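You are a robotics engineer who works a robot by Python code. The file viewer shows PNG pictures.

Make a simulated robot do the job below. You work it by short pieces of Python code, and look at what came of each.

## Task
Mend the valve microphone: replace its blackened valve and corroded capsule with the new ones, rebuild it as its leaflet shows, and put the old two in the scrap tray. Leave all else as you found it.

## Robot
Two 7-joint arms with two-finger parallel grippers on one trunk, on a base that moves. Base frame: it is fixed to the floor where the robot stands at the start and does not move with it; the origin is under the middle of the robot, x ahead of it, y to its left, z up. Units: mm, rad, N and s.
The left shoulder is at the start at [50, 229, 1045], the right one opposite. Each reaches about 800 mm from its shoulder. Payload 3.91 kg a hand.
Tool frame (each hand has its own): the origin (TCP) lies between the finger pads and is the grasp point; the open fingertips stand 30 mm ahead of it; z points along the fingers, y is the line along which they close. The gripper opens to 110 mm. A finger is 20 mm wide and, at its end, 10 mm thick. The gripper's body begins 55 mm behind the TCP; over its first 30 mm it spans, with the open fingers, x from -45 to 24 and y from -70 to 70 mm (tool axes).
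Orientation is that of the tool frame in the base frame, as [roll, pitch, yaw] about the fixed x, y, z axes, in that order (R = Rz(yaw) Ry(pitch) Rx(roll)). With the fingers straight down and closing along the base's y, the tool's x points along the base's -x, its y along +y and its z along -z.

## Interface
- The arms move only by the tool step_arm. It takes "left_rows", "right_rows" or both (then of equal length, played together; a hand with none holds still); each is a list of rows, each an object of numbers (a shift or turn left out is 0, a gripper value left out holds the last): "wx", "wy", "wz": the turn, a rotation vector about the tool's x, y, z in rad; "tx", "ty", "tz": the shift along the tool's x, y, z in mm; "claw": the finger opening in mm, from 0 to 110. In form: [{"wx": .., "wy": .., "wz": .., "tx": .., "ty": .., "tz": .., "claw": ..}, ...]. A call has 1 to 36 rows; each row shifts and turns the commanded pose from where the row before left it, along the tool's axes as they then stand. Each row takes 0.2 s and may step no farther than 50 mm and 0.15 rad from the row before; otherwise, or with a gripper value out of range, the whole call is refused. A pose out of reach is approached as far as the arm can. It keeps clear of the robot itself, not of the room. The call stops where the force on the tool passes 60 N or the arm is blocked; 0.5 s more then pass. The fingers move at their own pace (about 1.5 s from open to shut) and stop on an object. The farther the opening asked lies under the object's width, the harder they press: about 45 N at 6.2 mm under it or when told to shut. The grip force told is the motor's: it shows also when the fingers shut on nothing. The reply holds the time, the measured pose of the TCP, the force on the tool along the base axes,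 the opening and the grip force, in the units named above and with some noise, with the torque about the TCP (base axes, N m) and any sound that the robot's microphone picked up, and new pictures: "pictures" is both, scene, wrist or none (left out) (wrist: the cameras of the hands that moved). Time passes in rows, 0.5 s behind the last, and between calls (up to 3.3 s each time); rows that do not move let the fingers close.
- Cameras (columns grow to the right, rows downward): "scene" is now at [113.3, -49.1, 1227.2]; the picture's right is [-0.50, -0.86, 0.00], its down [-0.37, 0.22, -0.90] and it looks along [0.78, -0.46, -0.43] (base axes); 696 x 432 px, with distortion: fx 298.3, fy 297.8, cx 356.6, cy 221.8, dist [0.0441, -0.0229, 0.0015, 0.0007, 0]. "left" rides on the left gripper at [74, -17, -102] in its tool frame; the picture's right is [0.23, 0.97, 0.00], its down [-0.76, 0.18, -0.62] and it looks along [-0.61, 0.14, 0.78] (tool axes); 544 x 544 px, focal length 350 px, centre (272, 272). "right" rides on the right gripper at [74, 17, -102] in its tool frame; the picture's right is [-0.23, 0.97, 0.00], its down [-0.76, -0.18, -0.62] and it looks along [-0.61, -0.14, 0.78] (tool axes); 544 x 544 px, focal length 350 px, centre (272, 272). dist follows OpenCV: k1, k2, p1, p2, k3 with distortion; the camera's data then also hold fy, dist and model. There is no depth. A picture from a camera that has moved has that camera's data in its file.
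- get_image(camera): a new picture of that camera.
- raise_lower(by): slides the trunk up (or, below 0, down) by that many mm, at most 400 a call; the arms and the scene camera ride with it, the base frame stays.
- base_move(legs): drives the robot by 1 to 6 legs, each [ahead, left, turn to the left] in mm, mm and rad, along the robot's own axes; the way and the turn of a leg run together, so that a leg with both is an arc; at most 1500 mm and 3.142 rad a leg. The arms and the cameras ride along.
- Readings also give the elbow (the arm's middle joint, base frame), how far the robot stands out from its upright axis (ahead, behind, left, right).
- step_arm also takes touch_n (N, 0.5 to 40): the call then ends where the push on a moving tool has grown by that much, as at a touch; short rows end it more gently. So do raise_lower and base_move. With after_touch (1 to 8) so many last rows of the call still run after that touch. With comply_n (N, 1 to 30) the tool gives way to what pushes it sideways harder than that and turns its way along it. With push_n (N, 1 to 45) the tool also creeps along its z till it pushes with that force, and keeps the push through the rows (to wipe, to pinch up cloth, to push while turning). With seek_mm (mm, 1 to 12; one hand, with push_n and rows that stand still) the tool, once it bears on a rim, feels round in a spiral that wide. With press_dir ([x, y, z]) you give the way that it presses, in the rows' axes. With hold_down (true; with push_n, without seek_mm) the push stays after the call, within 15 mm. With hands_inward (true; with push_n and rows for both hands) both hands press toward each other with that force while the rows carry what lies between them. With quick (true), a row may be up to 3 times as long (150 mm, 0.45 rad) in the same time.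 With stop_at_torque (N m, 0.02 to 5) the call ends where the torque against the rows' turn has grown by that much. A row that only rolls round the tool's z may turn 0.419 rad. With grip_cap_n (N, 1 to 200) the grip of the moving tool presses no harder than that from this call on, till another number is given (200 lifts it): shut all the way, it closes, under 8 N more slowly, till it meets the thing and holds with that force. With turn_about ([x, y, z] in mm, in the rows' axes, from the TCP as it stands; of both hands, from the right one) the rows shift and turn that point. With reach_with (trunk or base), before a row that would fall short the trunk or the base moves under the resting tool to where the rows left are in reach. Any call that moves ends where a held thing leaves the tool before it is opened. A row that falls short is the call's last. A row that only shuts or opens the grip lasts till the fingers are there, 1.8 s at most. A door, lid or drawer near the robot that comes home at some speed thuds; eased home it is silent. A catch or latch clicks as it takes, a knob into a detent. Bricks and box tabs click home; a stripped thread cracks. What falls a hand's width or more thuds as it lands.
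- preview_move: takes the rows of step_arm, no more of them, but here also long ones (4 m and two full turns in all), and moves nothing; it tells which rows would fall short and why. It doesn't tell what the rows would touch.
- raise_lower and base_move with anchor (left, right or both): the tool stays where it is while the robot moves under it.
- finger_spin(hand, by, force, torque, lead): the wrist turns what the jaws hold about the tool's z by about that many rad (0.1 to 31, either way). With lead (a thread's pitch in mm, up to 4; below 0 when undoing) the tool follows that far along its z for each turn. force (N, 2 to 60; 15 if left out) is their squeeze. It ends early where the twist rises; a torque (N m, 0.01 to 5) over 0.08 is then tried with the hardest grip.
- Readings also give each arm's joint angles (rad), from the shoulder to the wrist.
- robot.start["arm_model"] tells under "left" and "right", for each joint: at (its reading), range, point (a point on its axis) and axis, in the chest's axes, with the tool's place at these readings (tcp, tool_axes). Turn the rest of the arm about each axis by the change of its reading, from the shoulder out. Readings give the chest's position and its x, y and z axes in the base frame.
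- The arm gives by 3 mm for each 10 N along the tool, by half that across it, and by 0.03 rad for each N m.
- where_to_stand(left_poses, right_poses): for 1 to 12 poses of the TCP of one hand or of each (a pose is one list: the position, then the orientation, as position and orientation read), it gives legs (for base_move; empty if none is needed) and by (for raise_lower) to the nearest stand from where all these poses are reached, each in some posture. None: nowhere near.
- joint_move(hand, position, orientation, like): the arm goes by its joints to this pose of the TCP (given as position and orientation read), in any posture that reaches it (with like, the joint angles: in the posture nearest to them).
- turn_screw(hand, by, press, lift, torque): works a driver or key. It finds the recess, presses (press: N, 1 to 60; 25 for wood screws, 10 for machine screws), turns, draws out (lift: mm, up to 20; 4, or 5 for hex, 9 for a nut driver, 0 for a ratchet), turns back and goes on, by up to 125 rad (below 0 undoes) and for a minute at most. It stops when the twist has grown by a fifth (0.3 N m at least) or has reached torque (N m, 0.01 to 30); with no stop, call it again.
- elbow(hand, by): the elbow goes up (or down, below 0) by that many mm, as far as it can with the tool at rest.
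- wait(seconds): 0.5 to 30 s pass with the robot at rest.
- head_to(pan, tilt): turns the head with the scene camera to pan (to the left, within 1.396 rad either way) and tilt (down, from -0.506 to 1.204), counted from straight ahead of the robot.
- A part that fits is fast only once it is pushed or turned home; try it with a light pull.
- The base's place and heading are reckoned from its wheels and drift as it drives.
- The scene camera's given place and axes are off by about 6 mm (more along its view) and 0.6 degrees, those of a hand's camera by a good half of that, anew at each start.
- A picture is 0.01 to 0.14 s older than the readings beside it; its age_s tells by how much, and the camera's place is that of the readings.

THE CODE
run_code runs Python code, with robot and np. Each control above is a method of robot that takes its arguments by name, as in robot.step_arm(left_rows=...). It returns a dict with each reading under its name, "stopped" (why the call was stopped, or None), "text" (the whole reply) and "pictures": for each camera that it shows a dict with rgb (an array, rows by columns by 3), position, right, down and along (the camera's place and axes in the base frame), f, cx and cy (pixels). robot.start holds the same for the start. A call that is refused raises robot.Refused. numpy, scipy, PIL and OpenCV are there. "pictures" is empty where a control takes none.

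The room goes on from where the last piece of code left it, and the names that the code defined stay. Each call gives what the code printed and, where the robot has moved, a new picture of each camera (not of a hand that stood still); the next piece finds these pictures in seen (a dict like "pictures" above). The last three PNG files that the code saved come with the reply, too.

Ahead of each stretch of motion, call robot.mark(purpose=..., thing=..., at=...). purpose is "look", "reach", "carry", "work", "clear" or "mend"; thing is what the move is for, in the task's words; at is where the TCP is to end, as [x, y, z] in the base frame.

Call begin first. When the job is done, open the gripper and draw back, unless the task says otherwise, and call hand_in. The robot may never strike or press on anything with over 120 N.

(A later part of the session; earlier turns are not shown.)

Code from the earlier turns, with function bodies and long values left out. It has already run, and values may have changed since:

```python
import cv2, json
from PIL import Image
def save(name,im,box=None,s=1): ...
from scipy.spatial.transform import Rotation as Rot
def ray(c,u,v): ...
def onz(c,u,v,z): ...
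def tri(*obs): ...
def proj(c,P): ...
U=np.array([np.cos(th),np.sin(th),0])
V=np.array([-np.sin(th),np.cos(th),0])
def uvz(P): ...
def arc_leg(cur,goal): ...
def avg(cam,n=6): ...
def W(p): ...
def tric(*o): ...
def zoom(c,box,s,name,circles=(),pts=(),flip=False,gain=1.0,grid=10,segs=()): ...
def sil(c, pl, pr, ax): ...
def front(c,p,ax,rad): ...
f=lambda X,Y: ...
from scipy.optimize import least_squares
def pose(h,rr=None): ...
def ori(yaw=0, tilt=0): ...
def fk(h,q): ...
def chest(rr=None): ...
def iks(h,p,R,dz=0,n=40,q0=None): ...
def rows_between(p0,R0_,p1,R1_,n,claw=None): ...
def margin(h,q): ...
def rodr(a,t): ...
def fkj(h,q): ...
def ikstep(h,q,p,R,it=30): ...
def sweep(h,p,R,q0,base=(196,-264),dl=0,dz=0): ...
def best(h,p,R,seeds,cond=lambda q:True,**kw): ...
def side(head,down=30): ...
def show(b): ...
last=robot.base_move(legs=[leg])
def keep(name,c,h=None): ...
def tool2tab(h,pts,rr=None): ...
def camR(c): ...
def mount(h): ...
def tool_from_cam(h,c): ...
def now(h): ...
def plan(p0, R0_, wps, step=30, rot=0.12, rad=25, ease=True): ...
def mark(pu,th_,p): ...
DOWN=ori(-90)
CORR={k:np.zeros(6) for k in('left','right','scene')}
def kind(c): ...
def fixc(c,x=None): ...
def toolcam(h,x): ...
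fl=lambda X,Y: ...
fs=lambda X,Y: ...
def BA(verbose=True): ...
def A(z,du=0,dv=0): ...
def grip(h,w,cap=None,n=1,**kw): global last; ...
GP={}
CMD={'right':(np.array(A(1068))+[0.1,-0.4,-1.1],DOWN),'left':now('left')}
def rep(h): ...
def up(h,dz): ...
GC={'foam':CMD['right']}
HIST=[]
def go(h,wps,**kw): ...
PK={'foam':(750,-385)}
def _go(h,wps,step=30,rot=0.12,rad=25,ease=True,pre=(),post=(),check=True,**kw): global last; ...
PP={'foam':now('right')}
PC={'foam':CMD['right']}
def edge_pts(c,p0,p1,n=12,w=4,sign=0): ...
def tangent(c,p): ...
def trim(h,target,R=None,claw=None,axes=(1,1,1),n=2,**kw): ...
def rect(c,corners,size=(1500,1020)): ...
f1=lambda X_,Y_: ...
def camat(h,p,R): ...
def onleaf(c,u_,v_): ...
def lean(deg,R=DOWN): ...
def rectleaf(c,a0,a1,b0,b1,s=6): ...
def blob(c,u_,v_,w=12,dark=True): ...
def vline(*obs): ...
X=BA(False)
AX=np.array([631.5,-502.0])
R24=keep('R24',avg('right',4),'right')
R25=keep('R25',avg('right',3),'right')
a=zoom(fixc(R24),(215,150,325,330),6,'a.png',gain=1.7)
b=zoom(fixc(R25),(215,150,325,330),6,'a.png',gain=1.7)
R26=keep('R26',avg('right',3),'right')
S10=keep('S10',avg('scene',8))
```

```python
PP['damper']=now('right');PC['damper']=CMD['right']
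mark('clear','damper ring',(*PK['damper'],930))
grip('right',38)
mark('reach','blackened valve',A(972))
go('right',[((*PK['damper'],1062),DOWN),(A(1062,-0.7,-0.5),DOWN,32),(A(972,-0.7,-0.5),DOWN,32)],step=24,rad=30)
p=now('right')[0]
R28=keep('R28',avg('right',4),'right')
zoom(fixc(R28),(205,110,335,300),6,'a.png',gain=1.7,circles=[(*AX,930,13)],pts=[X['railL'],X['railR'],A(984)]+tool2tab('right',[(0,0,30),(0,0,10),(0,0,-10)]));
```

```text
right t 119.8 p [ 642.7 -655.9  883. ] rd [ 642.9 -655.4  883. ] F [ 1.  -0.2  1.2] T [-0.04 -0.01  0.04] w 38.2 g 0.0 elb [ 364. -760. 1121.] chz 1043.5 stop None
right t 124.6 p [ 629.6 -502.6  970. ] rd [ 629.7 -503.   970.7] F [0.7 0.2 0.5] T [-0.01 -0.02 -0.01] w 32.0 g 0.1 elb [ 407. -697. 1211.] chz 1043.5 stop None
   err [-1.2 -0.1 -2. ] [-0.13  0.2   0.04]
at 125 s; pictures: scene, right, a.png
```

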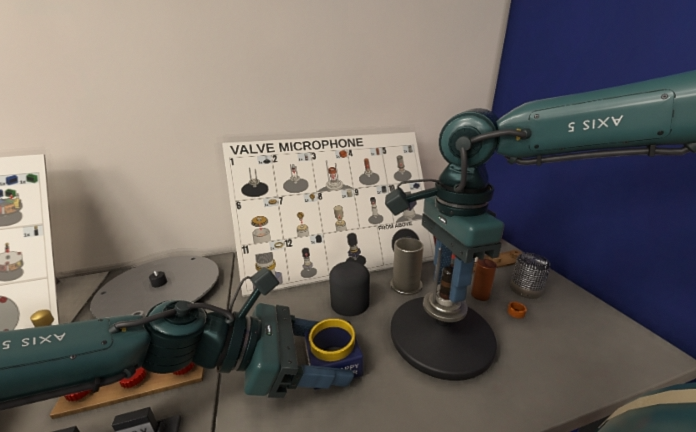

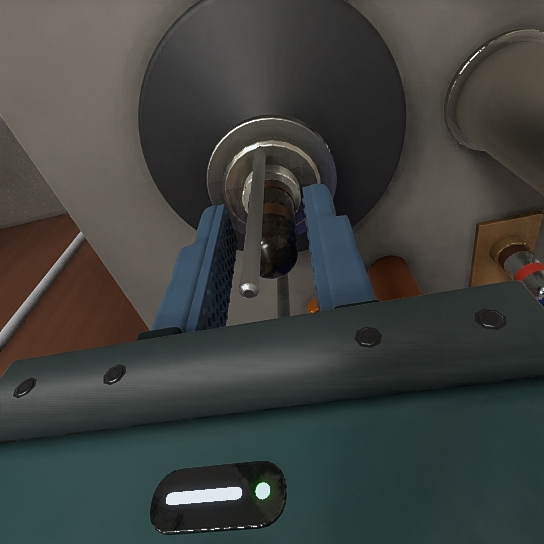

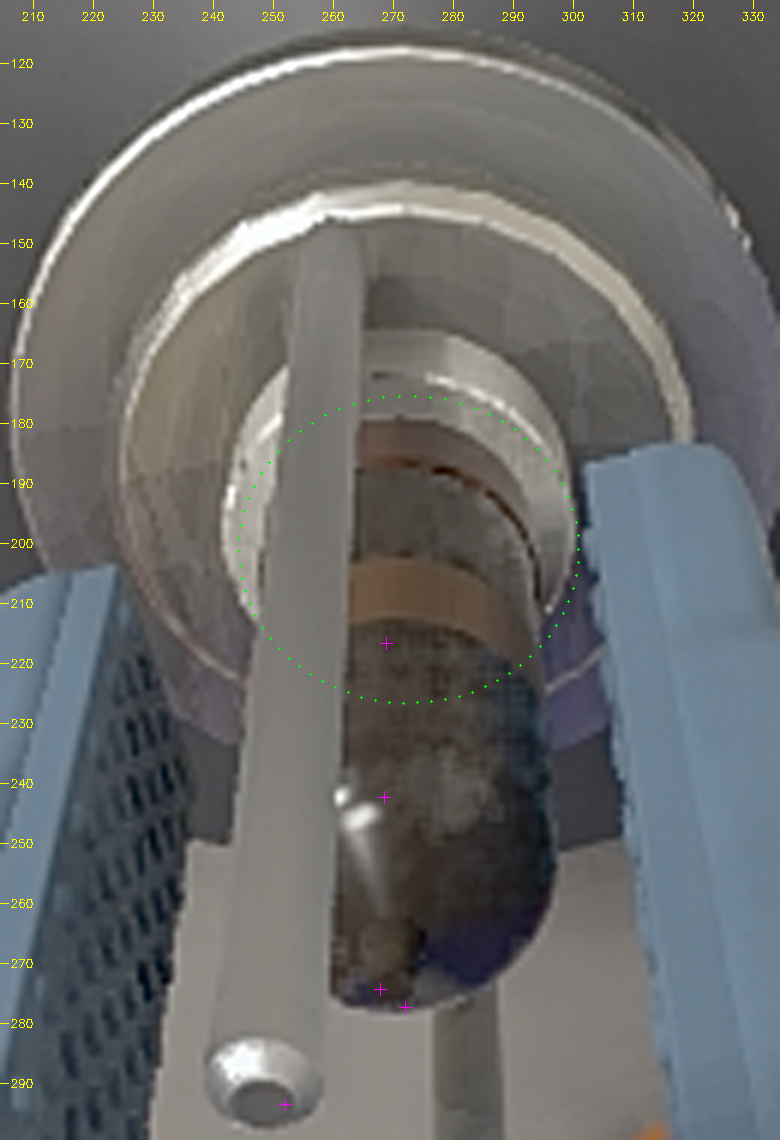

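```python
TC=toolcam('right',CORR['right']);print(proj(TC,[(0,0,30),(0,0,10),(0,0,-10)]))
go('right',[(CMD['right'][0]+[1.0,0,0],None,27)],step=0.6,ease=False,check=False)
grip('right',0,cap=18,n=2)
GP['valve']=now('right');GC['valve']=CMD['right']
R29=keep('R29',avg('right',4),'right')
mark('work','blackened valve',A(985))
go('right',[(up('right',10),)],step=1.3,ease=False,touch_n=7)
R30=keep('R30',avg('right',4),'right')
a=zoom(fixc(R29),(205,110,335,310),5.5,'a.png',gain=1.7)
b=zoom(fixc(R30),(205,110,335,310),5.5,'a.png',gain=1.7)
Image.fromarray(np.hstack([a,b])).save('a.png')
```

```text
[[268.485 215.381]
 [267.994 240.608]
 [267.379 272.256]]
right t 125.9 p [ 632.  -503.6  970.9] rd [ 631.3 -503.5  970.6] F [-0.1 -0.4 -0.5] T [0.02 0.04 0.01] w 27.1 g 0.0 elb [ 409. -698. 1215.] chz 1043.5 stop None
   err [ 0.2 -1.1 -1.1] [-0.2   0.16  0.09]
right t 127.1 p [ 632.6 -503.6  970.9] rd [ 631.8 -503.5  970.5] F [0.7 0.3 1. ] T [0.02 0.01 0.  ] w 18.9 g 15.1 elb [ 409. -698. 1215.] chz 1043.5 stop None
right t 128.4 p [ 632.3 -502.5  972.7] rd [ 631.5 -502.5  972.5] F [0.5 1.2 2.5] T [ 0.06 -0.01  0.03] w 18.9 g 14.8 elb [ 410. -695. 1217.] chz 1043.6 stop stopped in row 4 (right hand): the force on the tool changed by as much as was asked; the commanded pose now lies on the row's line, as far along as the tool got
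   > heard: pop
   > stopped in row 4 (right hand): the force on the tool changed by as much as was asked; the commanded pose now lies on the row's line, as far along as the tool got
at 128 s; pictures: scene, right, a.png
```

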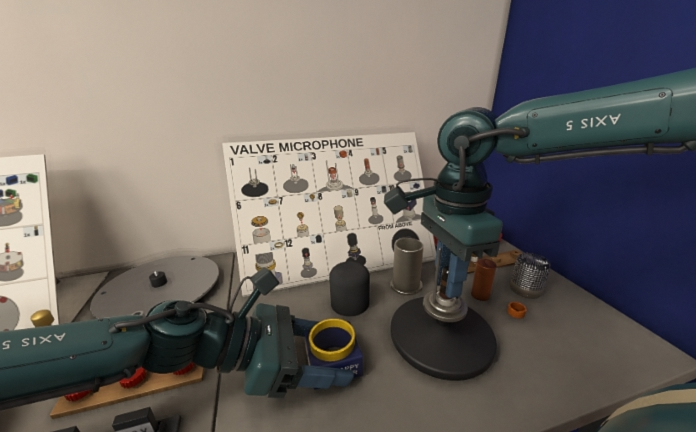

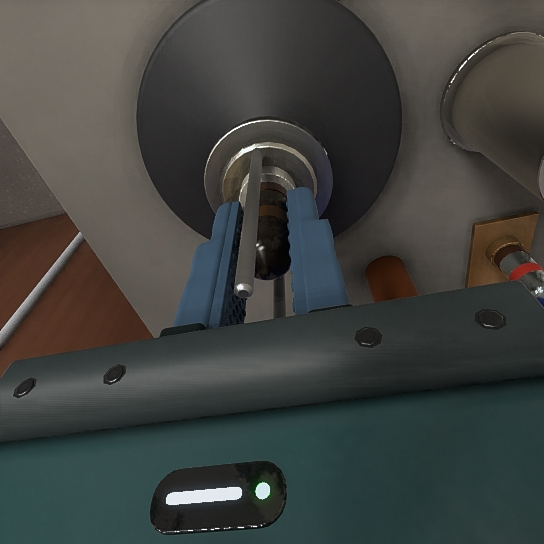

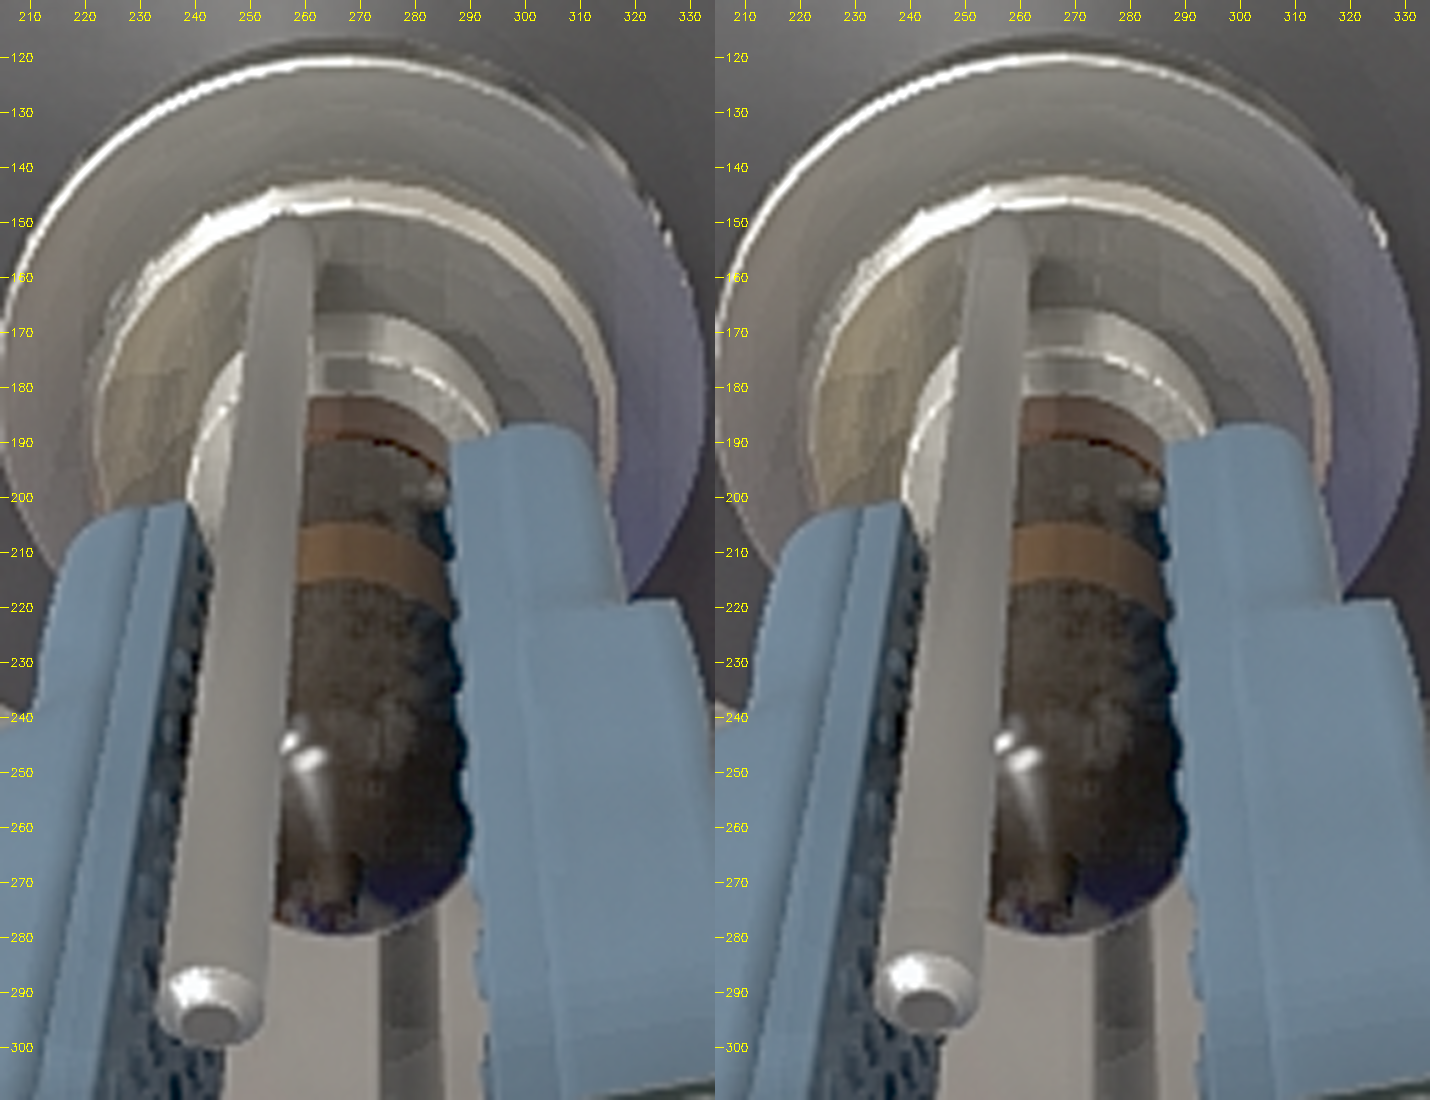

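```python
S3p=X['sock3']
mark('carry','blackened valve',(S3p[0],S3p[1]-1,902))
go('right',[(up('right',16)+[0.3,0,0],)],step=3,ease=False,touch_n=6)
if not last['stopped']:
    go('right',[((*CMD['right'][0][:2],1078),),((S3p[0],S3p[1]-1,1060),),((S3p[0],S3p[1]-1,925),)],step=28,rad=30)
    R31=keep('R31',avg('right',4),'right');S11=keep('S11',avg('scene',8))
    a=zoom(fixc(R31),(205,110,335,300),5.5,'a.png',gain=1.5,circles=[(*S3p,11.5),(*S3p,3.2)])
    b=zoom(fixc(S11),(420,215,525,320),9,'a.png',gain=1.4)
    Image.fromarray(np.hstack([a[:945],b])).save('a.png')
```

```text
right t 130.0 p [ 633.4 -502.3  987.9] rd [ 632.4 -502.9  987.5] F [-0.3 -0.  -0.1] T [ 0.04  0.04 -0.01] w 18.9 g 15.0 elb [ 407. -697. 1221.] chz 1043.5 stop None
   err [ 1.3  0.2 -0.9] [-0.17  0.14  0.01]
right t 134.4 p [ 791.6 -735.2  925.3] rd [ 791.  -733.1  925.4] F [ 0.2  0.1 -0.9] T [0.   0.01 0.  ] w 18.9 g 15.5 elb [ 497. -677. 1148.] chz 1043.5 stop None
   err [-0.1  0.2  0.3] [-0.14  0.09  0.09]
at 134 s; pictures: scene, right, a.png
```

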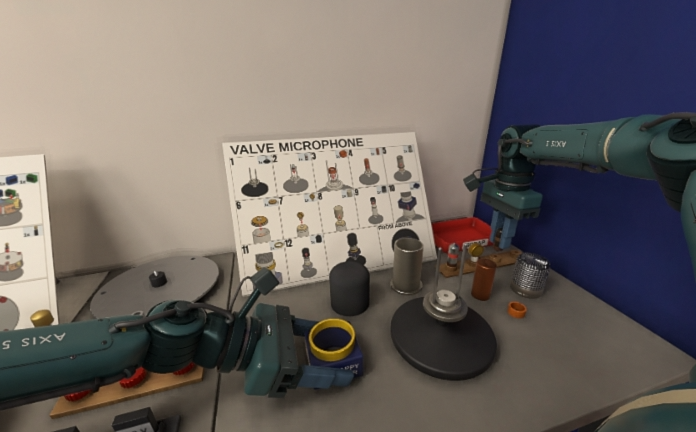

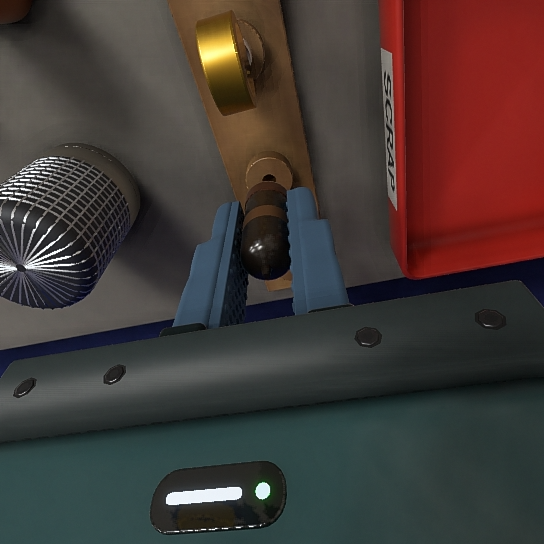

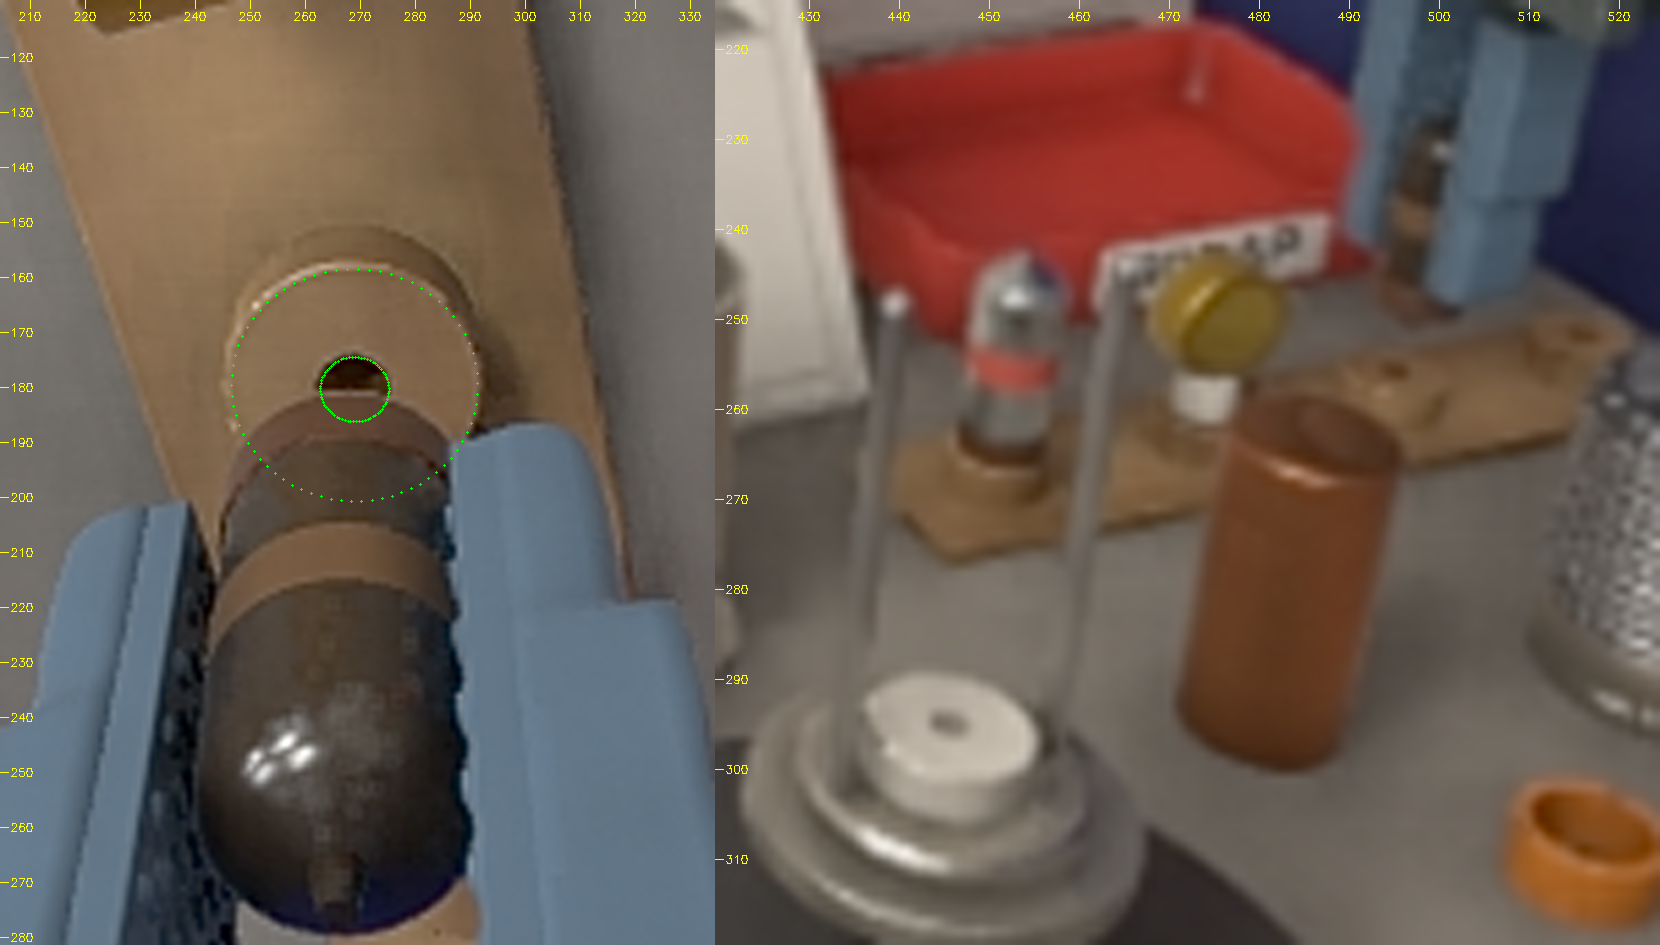

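```python
def intool(u_,v_,z,h='right'):
    p,d=ray(toolcam(h,CORR[h]),u_,v_);return p+d*(z-p[2])/d[2]
def tcirc(c,x,y,z,rad,a0,a1,n=25,w=3.0,h='right',fixr=True,show=None):
    # fit a circle at tool height z to the strongest radial edge; angles in deg about tool z from tool +x
    tc=toolcam(h,CORR[h]);g=cv2.GaussianBlur(c['rgb'].astype(np.float32),(0,0),0.6);P=[]
    for it in range(2):
        P=[];px=[]
        for a in np.radians(np.linspace(a0,a1,n)):
            rr=rad+np.linspace(-w,w,61)/(1+it)
            q=proj(tc,np.stack([x+rr*np.cos(a),y+rr*np.sin(a),np.full_like(rr,z)],1)).astype(np.float32)
            v=cv2.remap(g,q[None,:,0],q[None,:,1],cv2.INTER_CUBIC)[0];k=3*(1+it)
            gr=np.linalg.norm(v[2*k:]-v[:-2*k],axis=1);i=gr.argmax()+k
            P.append((x+rr[i]*np.cos(a),y+rr[i]*np.sin(a)));px.append(q[i])
        P=np.array(P)
        o_=least_squares(lambda t:np.hypot(P[:,0]-t[0],P[:,1]-t[1])-(rad if fixr else t[2]),[x,y,rad],loss='cauchy',f_scale=0.15)
        x,y=o_.x[:2];rad=rad if fixr else o_.x[2]
    return np.array([x,y,rad,np.median(np.abs(o_.fun))]).round(2)
print('base edge',intool(267,181.3,40.9),'tip',intool(265.8,276,-13.5),'hole',intool(268.6,179.9,64.3))
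print('base circle',tcirc(R31,1.3,-0.5,40.9,9.5,-70,50,w=1.2))
print('socket',tcirc(R31,1,0,64.3,12,-100,-40,w=1.5),tcirc(R31,1,0,64.3,3.3,-70,70,w=1.2,fixr=False))
print('in mic: socket ring',tcirc(R29,1.3,-0.5,49,13.3,-10,60,w=1.5),'base',tcirc(R29,1.3,-0.5,40.9,9.5,-10,50,w=1.2))
```

```text
base edge [10.884  1.829 40.9  ] tip [  1.249  -0.207 -13.5  ] hole [ 1.32   0.036 64.3  ]
base circle [ 2.08 -0.22  9.5   0.15]
socket [ 1.43 -0.13 12.    0.14] [ 1.02 -0.01  3.45  0.06]
in mic: socket ring [ 1.39  0.05 13.3   0.05] base [1.47 0.43 9.5  0.04]
at 134 s; pictures: none, as the robot has not moved
```

```python
go('right',[((*CMD['right'][0][:2],897),)],step=2,ease=False,touch_n=3)
R32=keep('R32',avg('right',4),'right')
zoom(fixc(R32),(205,130,335,300),5.5,'a.png',gain=1.5,circles=[(*S3p,12)]);
```

```text
right t 136.7 p [ 791.1 -734.7  912.3] rd [ 790.3 -735.9  911.2] F [ 0.  -0.7  0.5] T [ 0.    0.02 -0.01] w 18.9 g 14.7 elb [ 503. -676. 1144.] chz 1043.5 stop stopped in row 9 (right hand): the force on the tool changed by as much as was asked; the commanded pose now lies on the row's line, as far along as the tool got
   > stopped in row 9 (right hand): the force on the tool changed by as much as was asked; the commanded pose now lies on the row's line, as far along as the tool got
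at 137 s; pictures: scene, right, a.png
```

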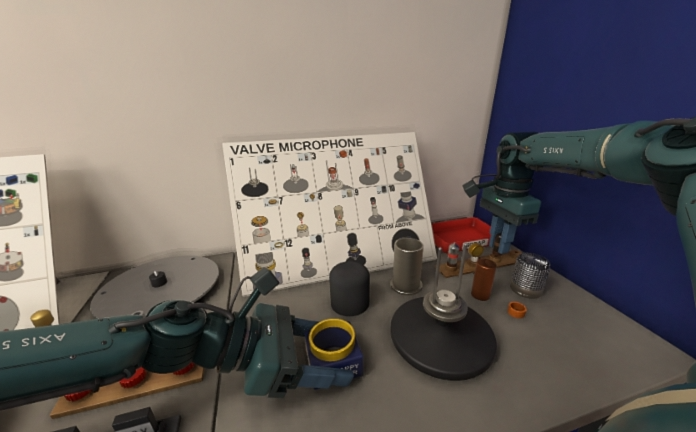

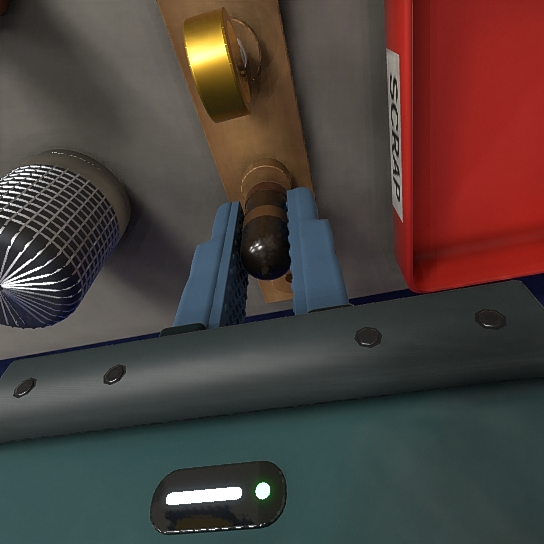

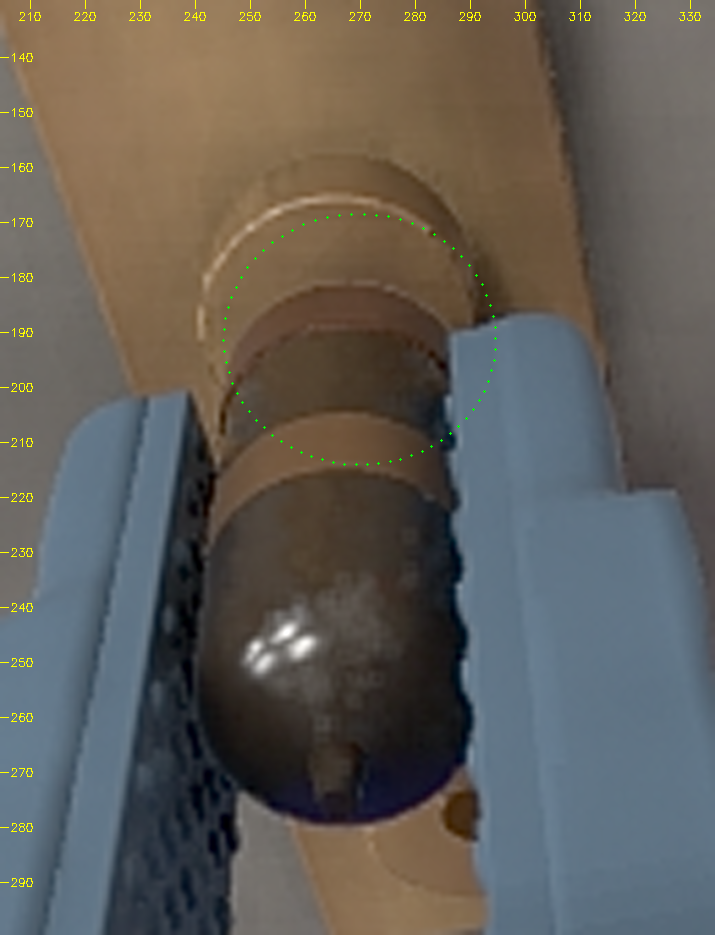

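```python
print('socket',tcirc(R32,2.5,-1.5,51.3,12,-110,30,w=1.5))
def match(c1,c2,uv,z,w=14,s=8):
    # where the patch at uv (on height z) of c1 shows in c2, against the prediction; gives the shift in mm (table frame)
    f1,f2=fixc(c1),fixc(c2);P=onz(f1,*uv,z);g=np.arange(-w,w+.01,0.2);aa,bb=np.meshgrid(g,g)
    Q=(P+aa[...,None]*U+bb[...,None]*V).reshape(-1,3);ims=[]
    for f in (f1,f2):
        q=proj(f,Q).reshape(*aa.shape,2).astype(np.float32);ims.append(cv2.remap(cv2.cvtColor(f['rgb'],cv2.COLOR_RGB2GRAY).astype(np.float32),q[...,0],q[...,1],cv2.INTER_CUBIC))
    m=int(4/0.2);res=cv2.matchTemplate(ims[1],ims[0][m:-m,m:-m],cv2.TM_CCOEFF_NORMED);j,i=np.unravel_index(res.argmax(),res.shape)
    return np.array([(i-m)*0.2,(j-m)*0.2,res.max()]).round(2)
print('label',match(R31,R32,(389,130),866),'tray corner',match(R31,R32,(408,272),876),'socket',match(R31,R32,(262,160),861,w=9),'head',match(R31,R32,(22,268),921))
```

```text
socket [ 1.94 -0.98 12.    0.1 ]
label [-1.4   2.    0.93] tray corner [-2.2   3.8   0.83] socket [-1.2   1.8   0.88] head [-1.    2.    0.58]
at 137 s; pictures: none, as the robot has not moved
```

```python
c=CMD['right'][0]+[-0.9,0.5,0]
go('right',[(c+[0,0,0.3],),((c[0],c[1],897),)],step=1.3,rad=0.2,ease=False,touch_n=3)
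R33=keep('R33',avg('right',4),'right')
zt=now('right')[0][2]-861
print('socket',tcirc(R33,1.5,-0.3,zt,12,-110,30,w=1.5))
zoom(fixc(R33),(205,130,335,300),5.5,'a.png',gain=1.5,circles=[(*S3p,12)]);
```

```text
right t 137.9 p [ 790.7 -734.5  912.3] rd [ 790.  -735.6  911.2] F [0.9 0.1 0.8] T [ 0.02 -0.01 -0.01] w 18.9 g 15.6 elb [ 498. -677. 1142.] chz 1043.5 stop stopped in row 4 (right hand): the force on the tool changed by as much as was asked; the commanded pose now lies on the row's line, as far along as the tool got
   > stopped in row 4 (right hand): the force on the tool changed by as much as was asked; the commanded pose now lies on the row's line, as far along as the tool got
socket [ 1.75 -0.28 12.    0.09]
at 138 s; pictures: scene, a.png
```

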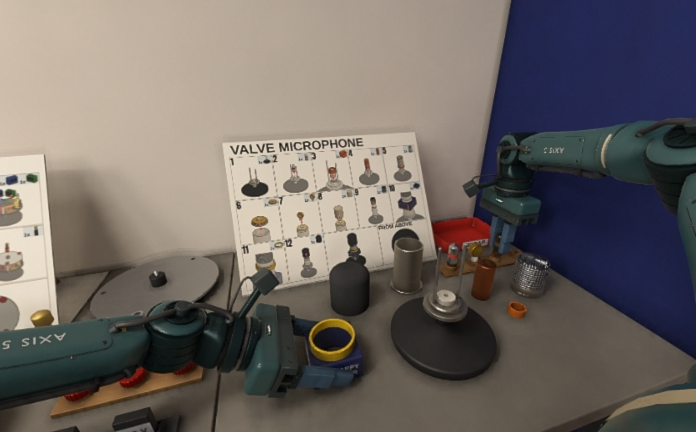

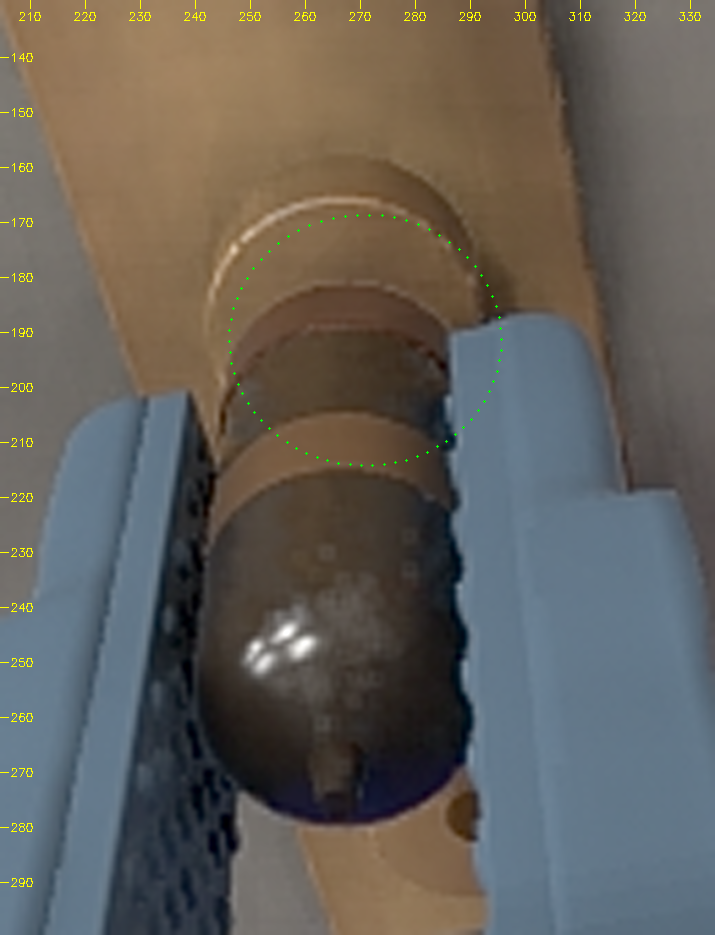

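```python
def seek(h='right',push=8,mm=3,n=4,**kw):
    global last
    last=robot.step_arm(**{h+'_rows':[{} for _ in range(n)]},push_n=push,seek_mm=mm,**kw);rep(h)
    m=now(h);CMD[h]=(m[0],CMD[h][1]);print('   rot err',np.degrees(Rot.from_matrix(m[1]@CMD[h][1].T).as_rotvec()).round(2));return last
seek(push=7,mm=3)
R34=keep('R34',avg('right',4),'right')
zt=now('right')[0][2]-861
print('socket',tcirc(R34,1.5,-0.3,zt,12,-110,30,w=1.5))
zoom(fixc(R34),(205,130,335,300),5.5,'a.png',gain=1.5,circles=[(*S3p,12)]);
```

```text
right t 143.7 p [ 792.7 -731.8  905.5] rd [ 792.1 -731.4  905.6] F [-0.9  0.8  2.5] T [0.06 0.06 0.  ] w 18.9 g 15.3 elb [ 504. -675. 1142.] chz 1043.4 stop stopped in row 4 (right hand): it sank and bears again, or is held from two sides; the commanded pose is now the measured one
   > the right tool went since the first touch: [0.5, 3.1, -6.9]
   > stopped in row 4 (right hand): it sank and bears again, or is held from two sides; the commanded pose is now the measured one
   rot err [ 0.3   0.54 -0.02]
socket [ 2.58  0.45 12.    0.13]
at 144 s; pictures: scene, right, a.png
```

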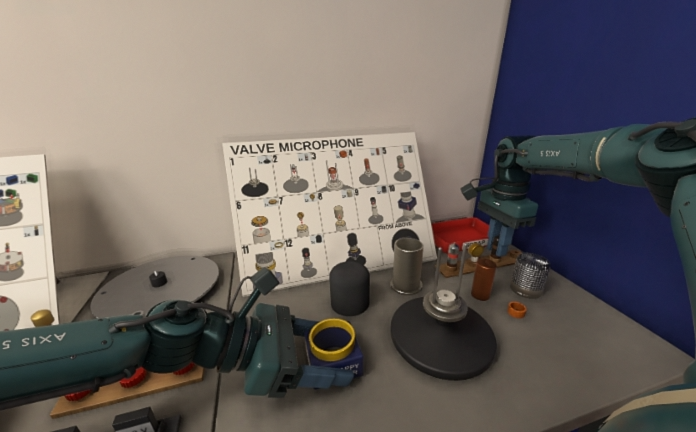

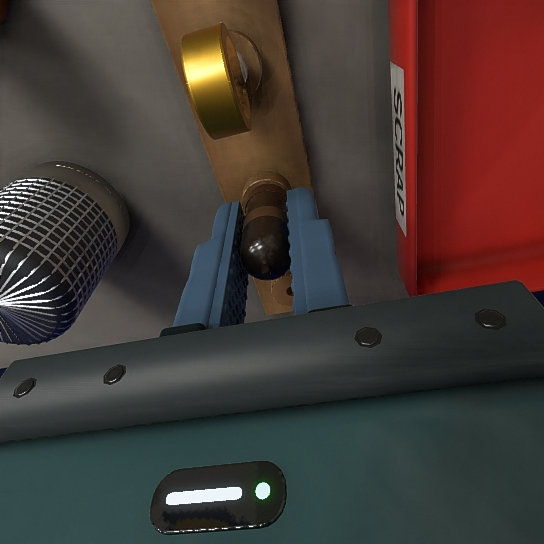

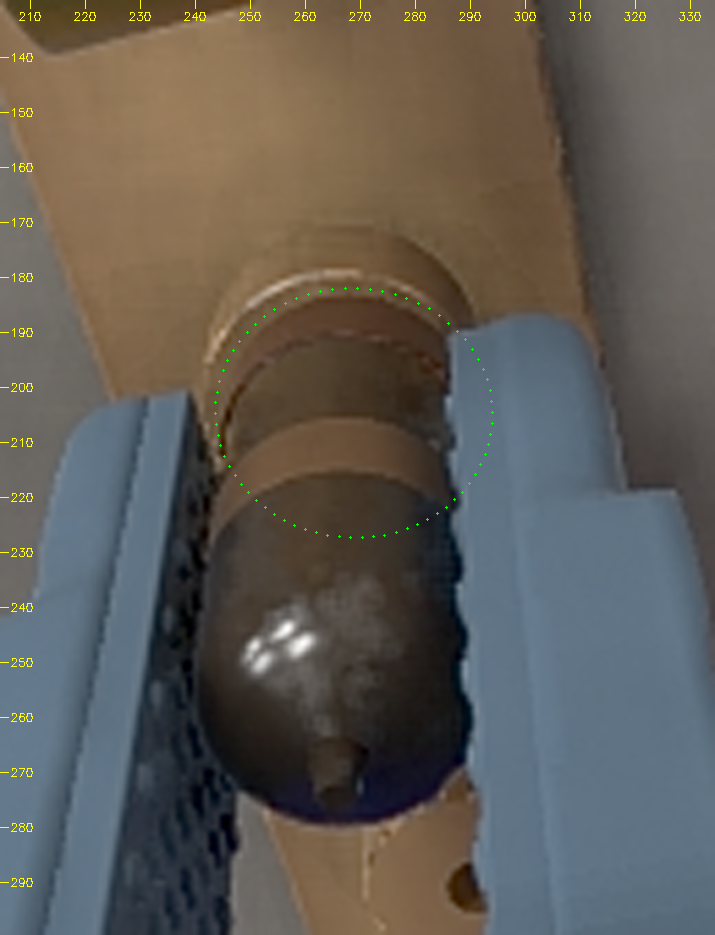

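```python
def sync(h):
    a,Ra=now(h);b,Rb=pose(h);CMD[h]=((a+b)/2,Ra)
def seek(h='right',push=8,mm=3,n=4,**kw):
    global last
    R_=CMD[h][1]
    last=robot.step_arm(**{h+'_rows':[{} for _ in range(n)]},push_n=push,seek_mm=mm,**kw);rep(h)
    sync(h);print('   rot err',np.degrees(Rot.from_matrix(CMD[h][1]@R_.T).as_rotvec()).round(2));return last
sync('right')
PP['oldvalve']=now('right');PC['oldvalve']=CMD['right']
mark('clear','blackened valve',(792,-732,965))
grip('right',32)
R35=keep('R35',avg('right',3),'right')
NV=np.array([789.3,-620.3])
mark('reach','new valve',(*NV,905.5))
go('right',[((*CMD['right'][0][:2],972),DOWN),((*NV,972),DOWN),((*NV,955),DOWN)],step=22,rad=15)
R36=keep('R36',avg('right',4),'right')
zoom(fixc(R36),(215,100,325,250),7,'a.png',gain=1.3,circles=[(*NV,864.6,12),(*NV,864.6,9.5)],pts=[(*NV,918.6)]);
```

```text
right t 144.2 p [ 792.7 -733.7  905.2] rd [ 791.7 -731.8  903.5] F [ 0.5 -0.5 -0.5] T [ 0.01 -0.   -0.05] w 32.2 g 0.1 elb [ 504. -675. 1142.] chz 1043.5 stop None
right t 146.7 p [ 790.  -621.3  954.3] rd [ 790.  -621.4  954.4] F [ 1.  -0.7 -0.7] T [0.01 0.01 0.  ] w 32.2 g 0.0 elb [ 495. -657. 1191.] chz 1043.5 stop None
   err [ 0.7 -1.  -0.7] [-0.27 -0.11  0.03]
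at 147 s; pictures: scene, right, a.png
```

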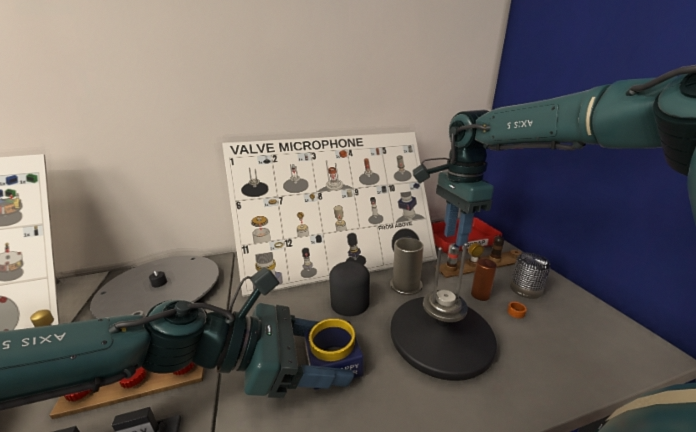

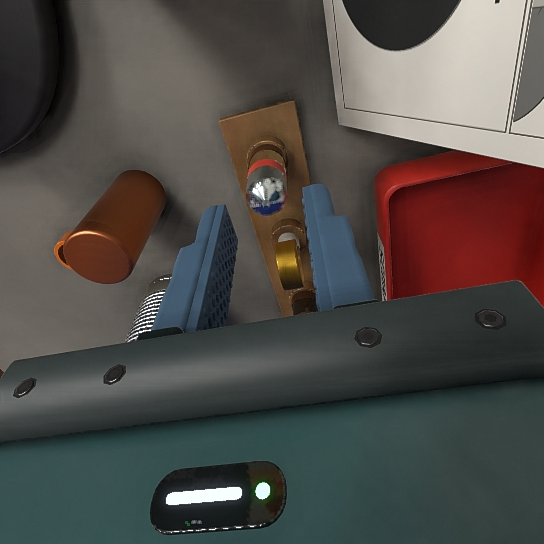

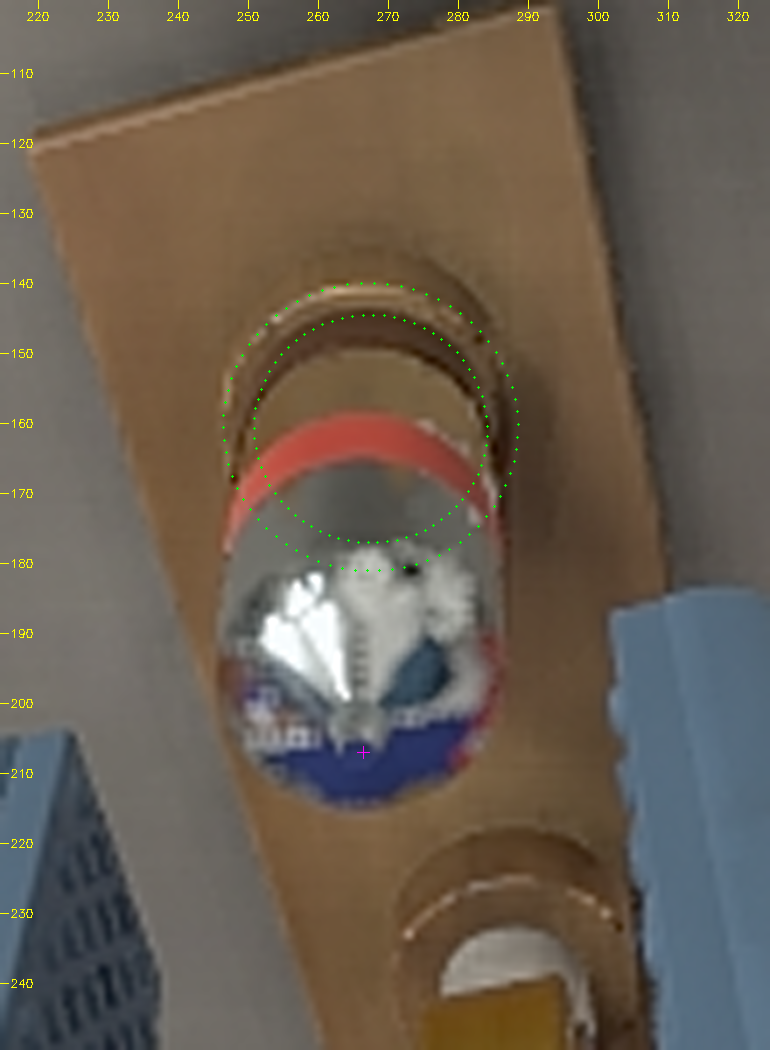

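```python
go('right',[((788.7,-621.0,905.5),DOWN,28)],step=12)
R37=keep('R37',avg('right',4),'right')
zt=now('right')[0][2]-864.6
print('base',tcirc(R37,1.3,0,40.9,9.5,-70,60,w=2))
a=zoom(fixc(R37),(215,150,325,300),6,'a.png',gain=1.4)
b=zoom(fixc(R31),(215,150,325,300),6,'a.png',gain=1.4)
Image.fromarray(np.hstack([a,b])).save('a.png')
```

```text
right t 148.3 p [ 788.8 -620.9  903.8] rd [ 789.4 -621.9  904.2] F [ 0.4  1.1 -0.2] T [0. 0. 0.] w 27.9 g 0.0 elb [ 502. -657. 1173.] chz 1043.5 stop None
   err [ 0.1  0.1 -1.7] [-0.21 -0.04  0.05]
base [3.43 1.23 9.5  0.32]
at 148 s; pictures: scene, right, a.png
```

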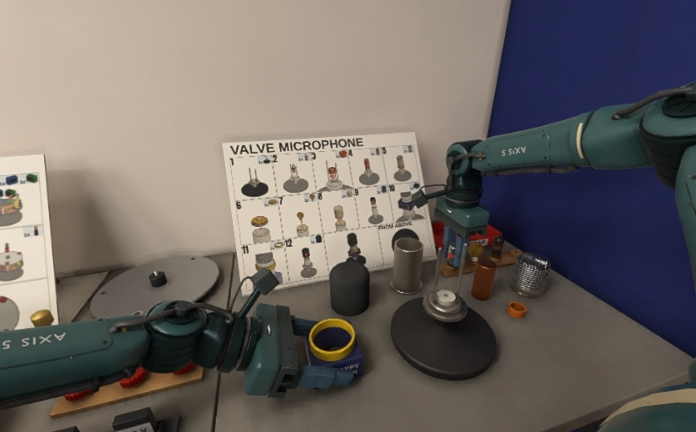

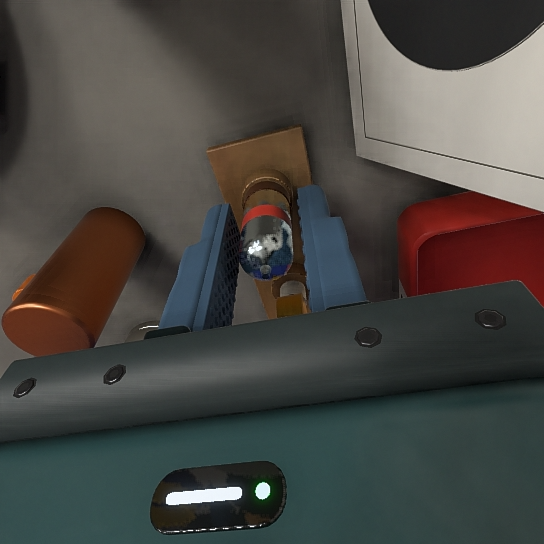

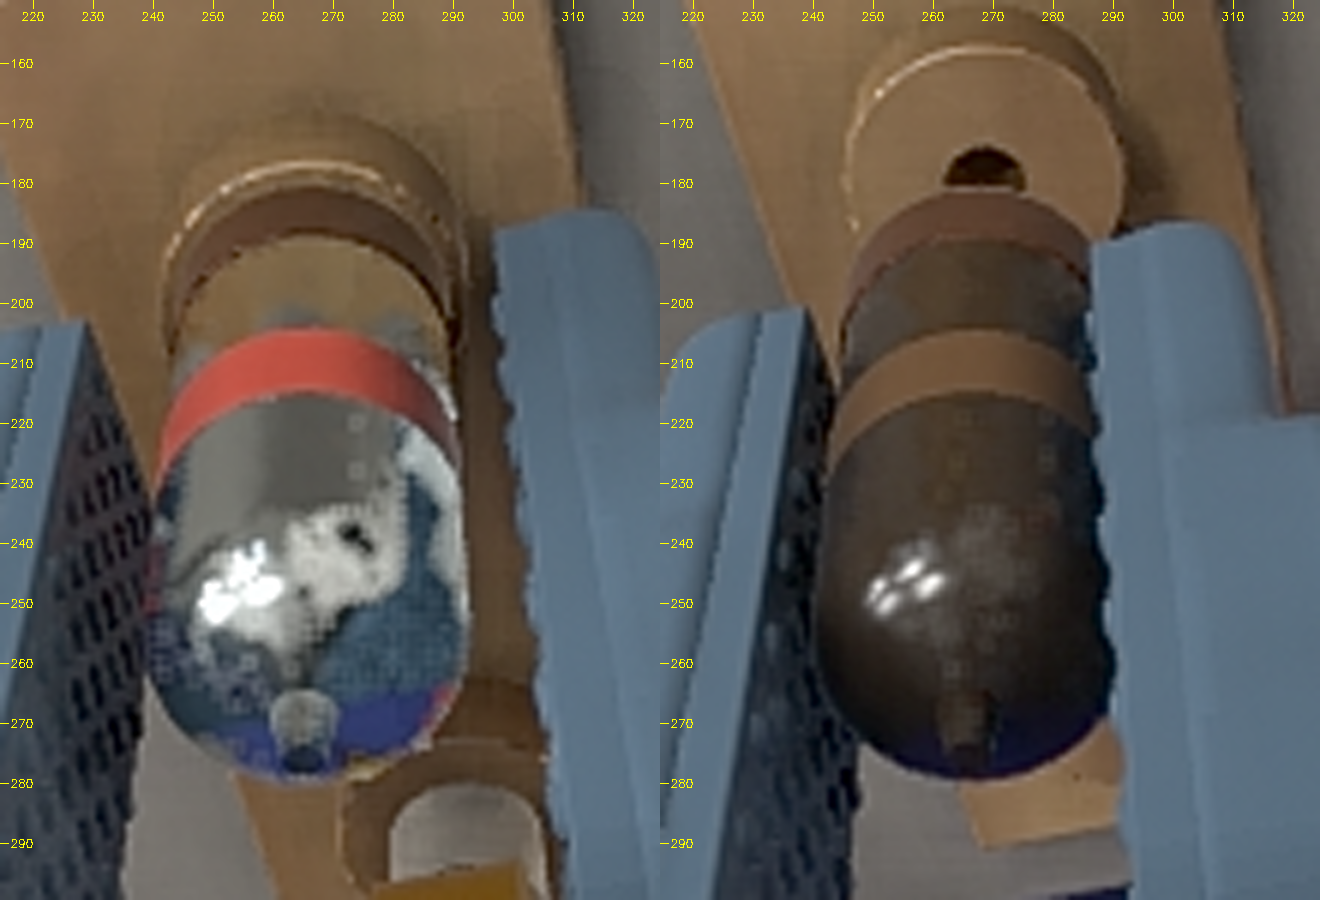

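```python
grip('right',0,cap=18,n=2)
R38=keep('R38',avg('right',3),'right')
mark('carry','new valve',A(971))
go('right',[(up('right',14),)],step=2.5,ease=False,touch_n=4)
R39=keep('R39',avg('right',4),'right')
a=zoom(fixc(R39),(215,150,325,300),6,'a.png',gain=1.4)
b=zoom(fixc(R31),(215,150,325,300),6,'a.png',gain=1.4)
Image.fromarray(np.hstack([a,b])).save('a.png')
```

```text
right t 149.4 p [ 788.9 -621.   903.6] rd [ 789.5 -622.   904.2] F [ 0.2 -0.4  0. ] T [0.   0.02 0.  ] w 19.0 g 16.5 elb [ 502. -657. 1173.] chz 1043.5 stop None
right t 150.9 p [ 788.1 -622.9  920.1] rd [ 788.9 -622.7  919.2] F [-0.2  0.4 -0.2] T [ 0.03  0.03 -0.03] w 19.0 g 16.5 elb [ 498. -657. 1178.] chz 1043.5 stop None
   err [-0.6 -1.9  0.6] [-0.23 -0.04 -0.06]
at 151 s; pictures: scene, right, a.png
```

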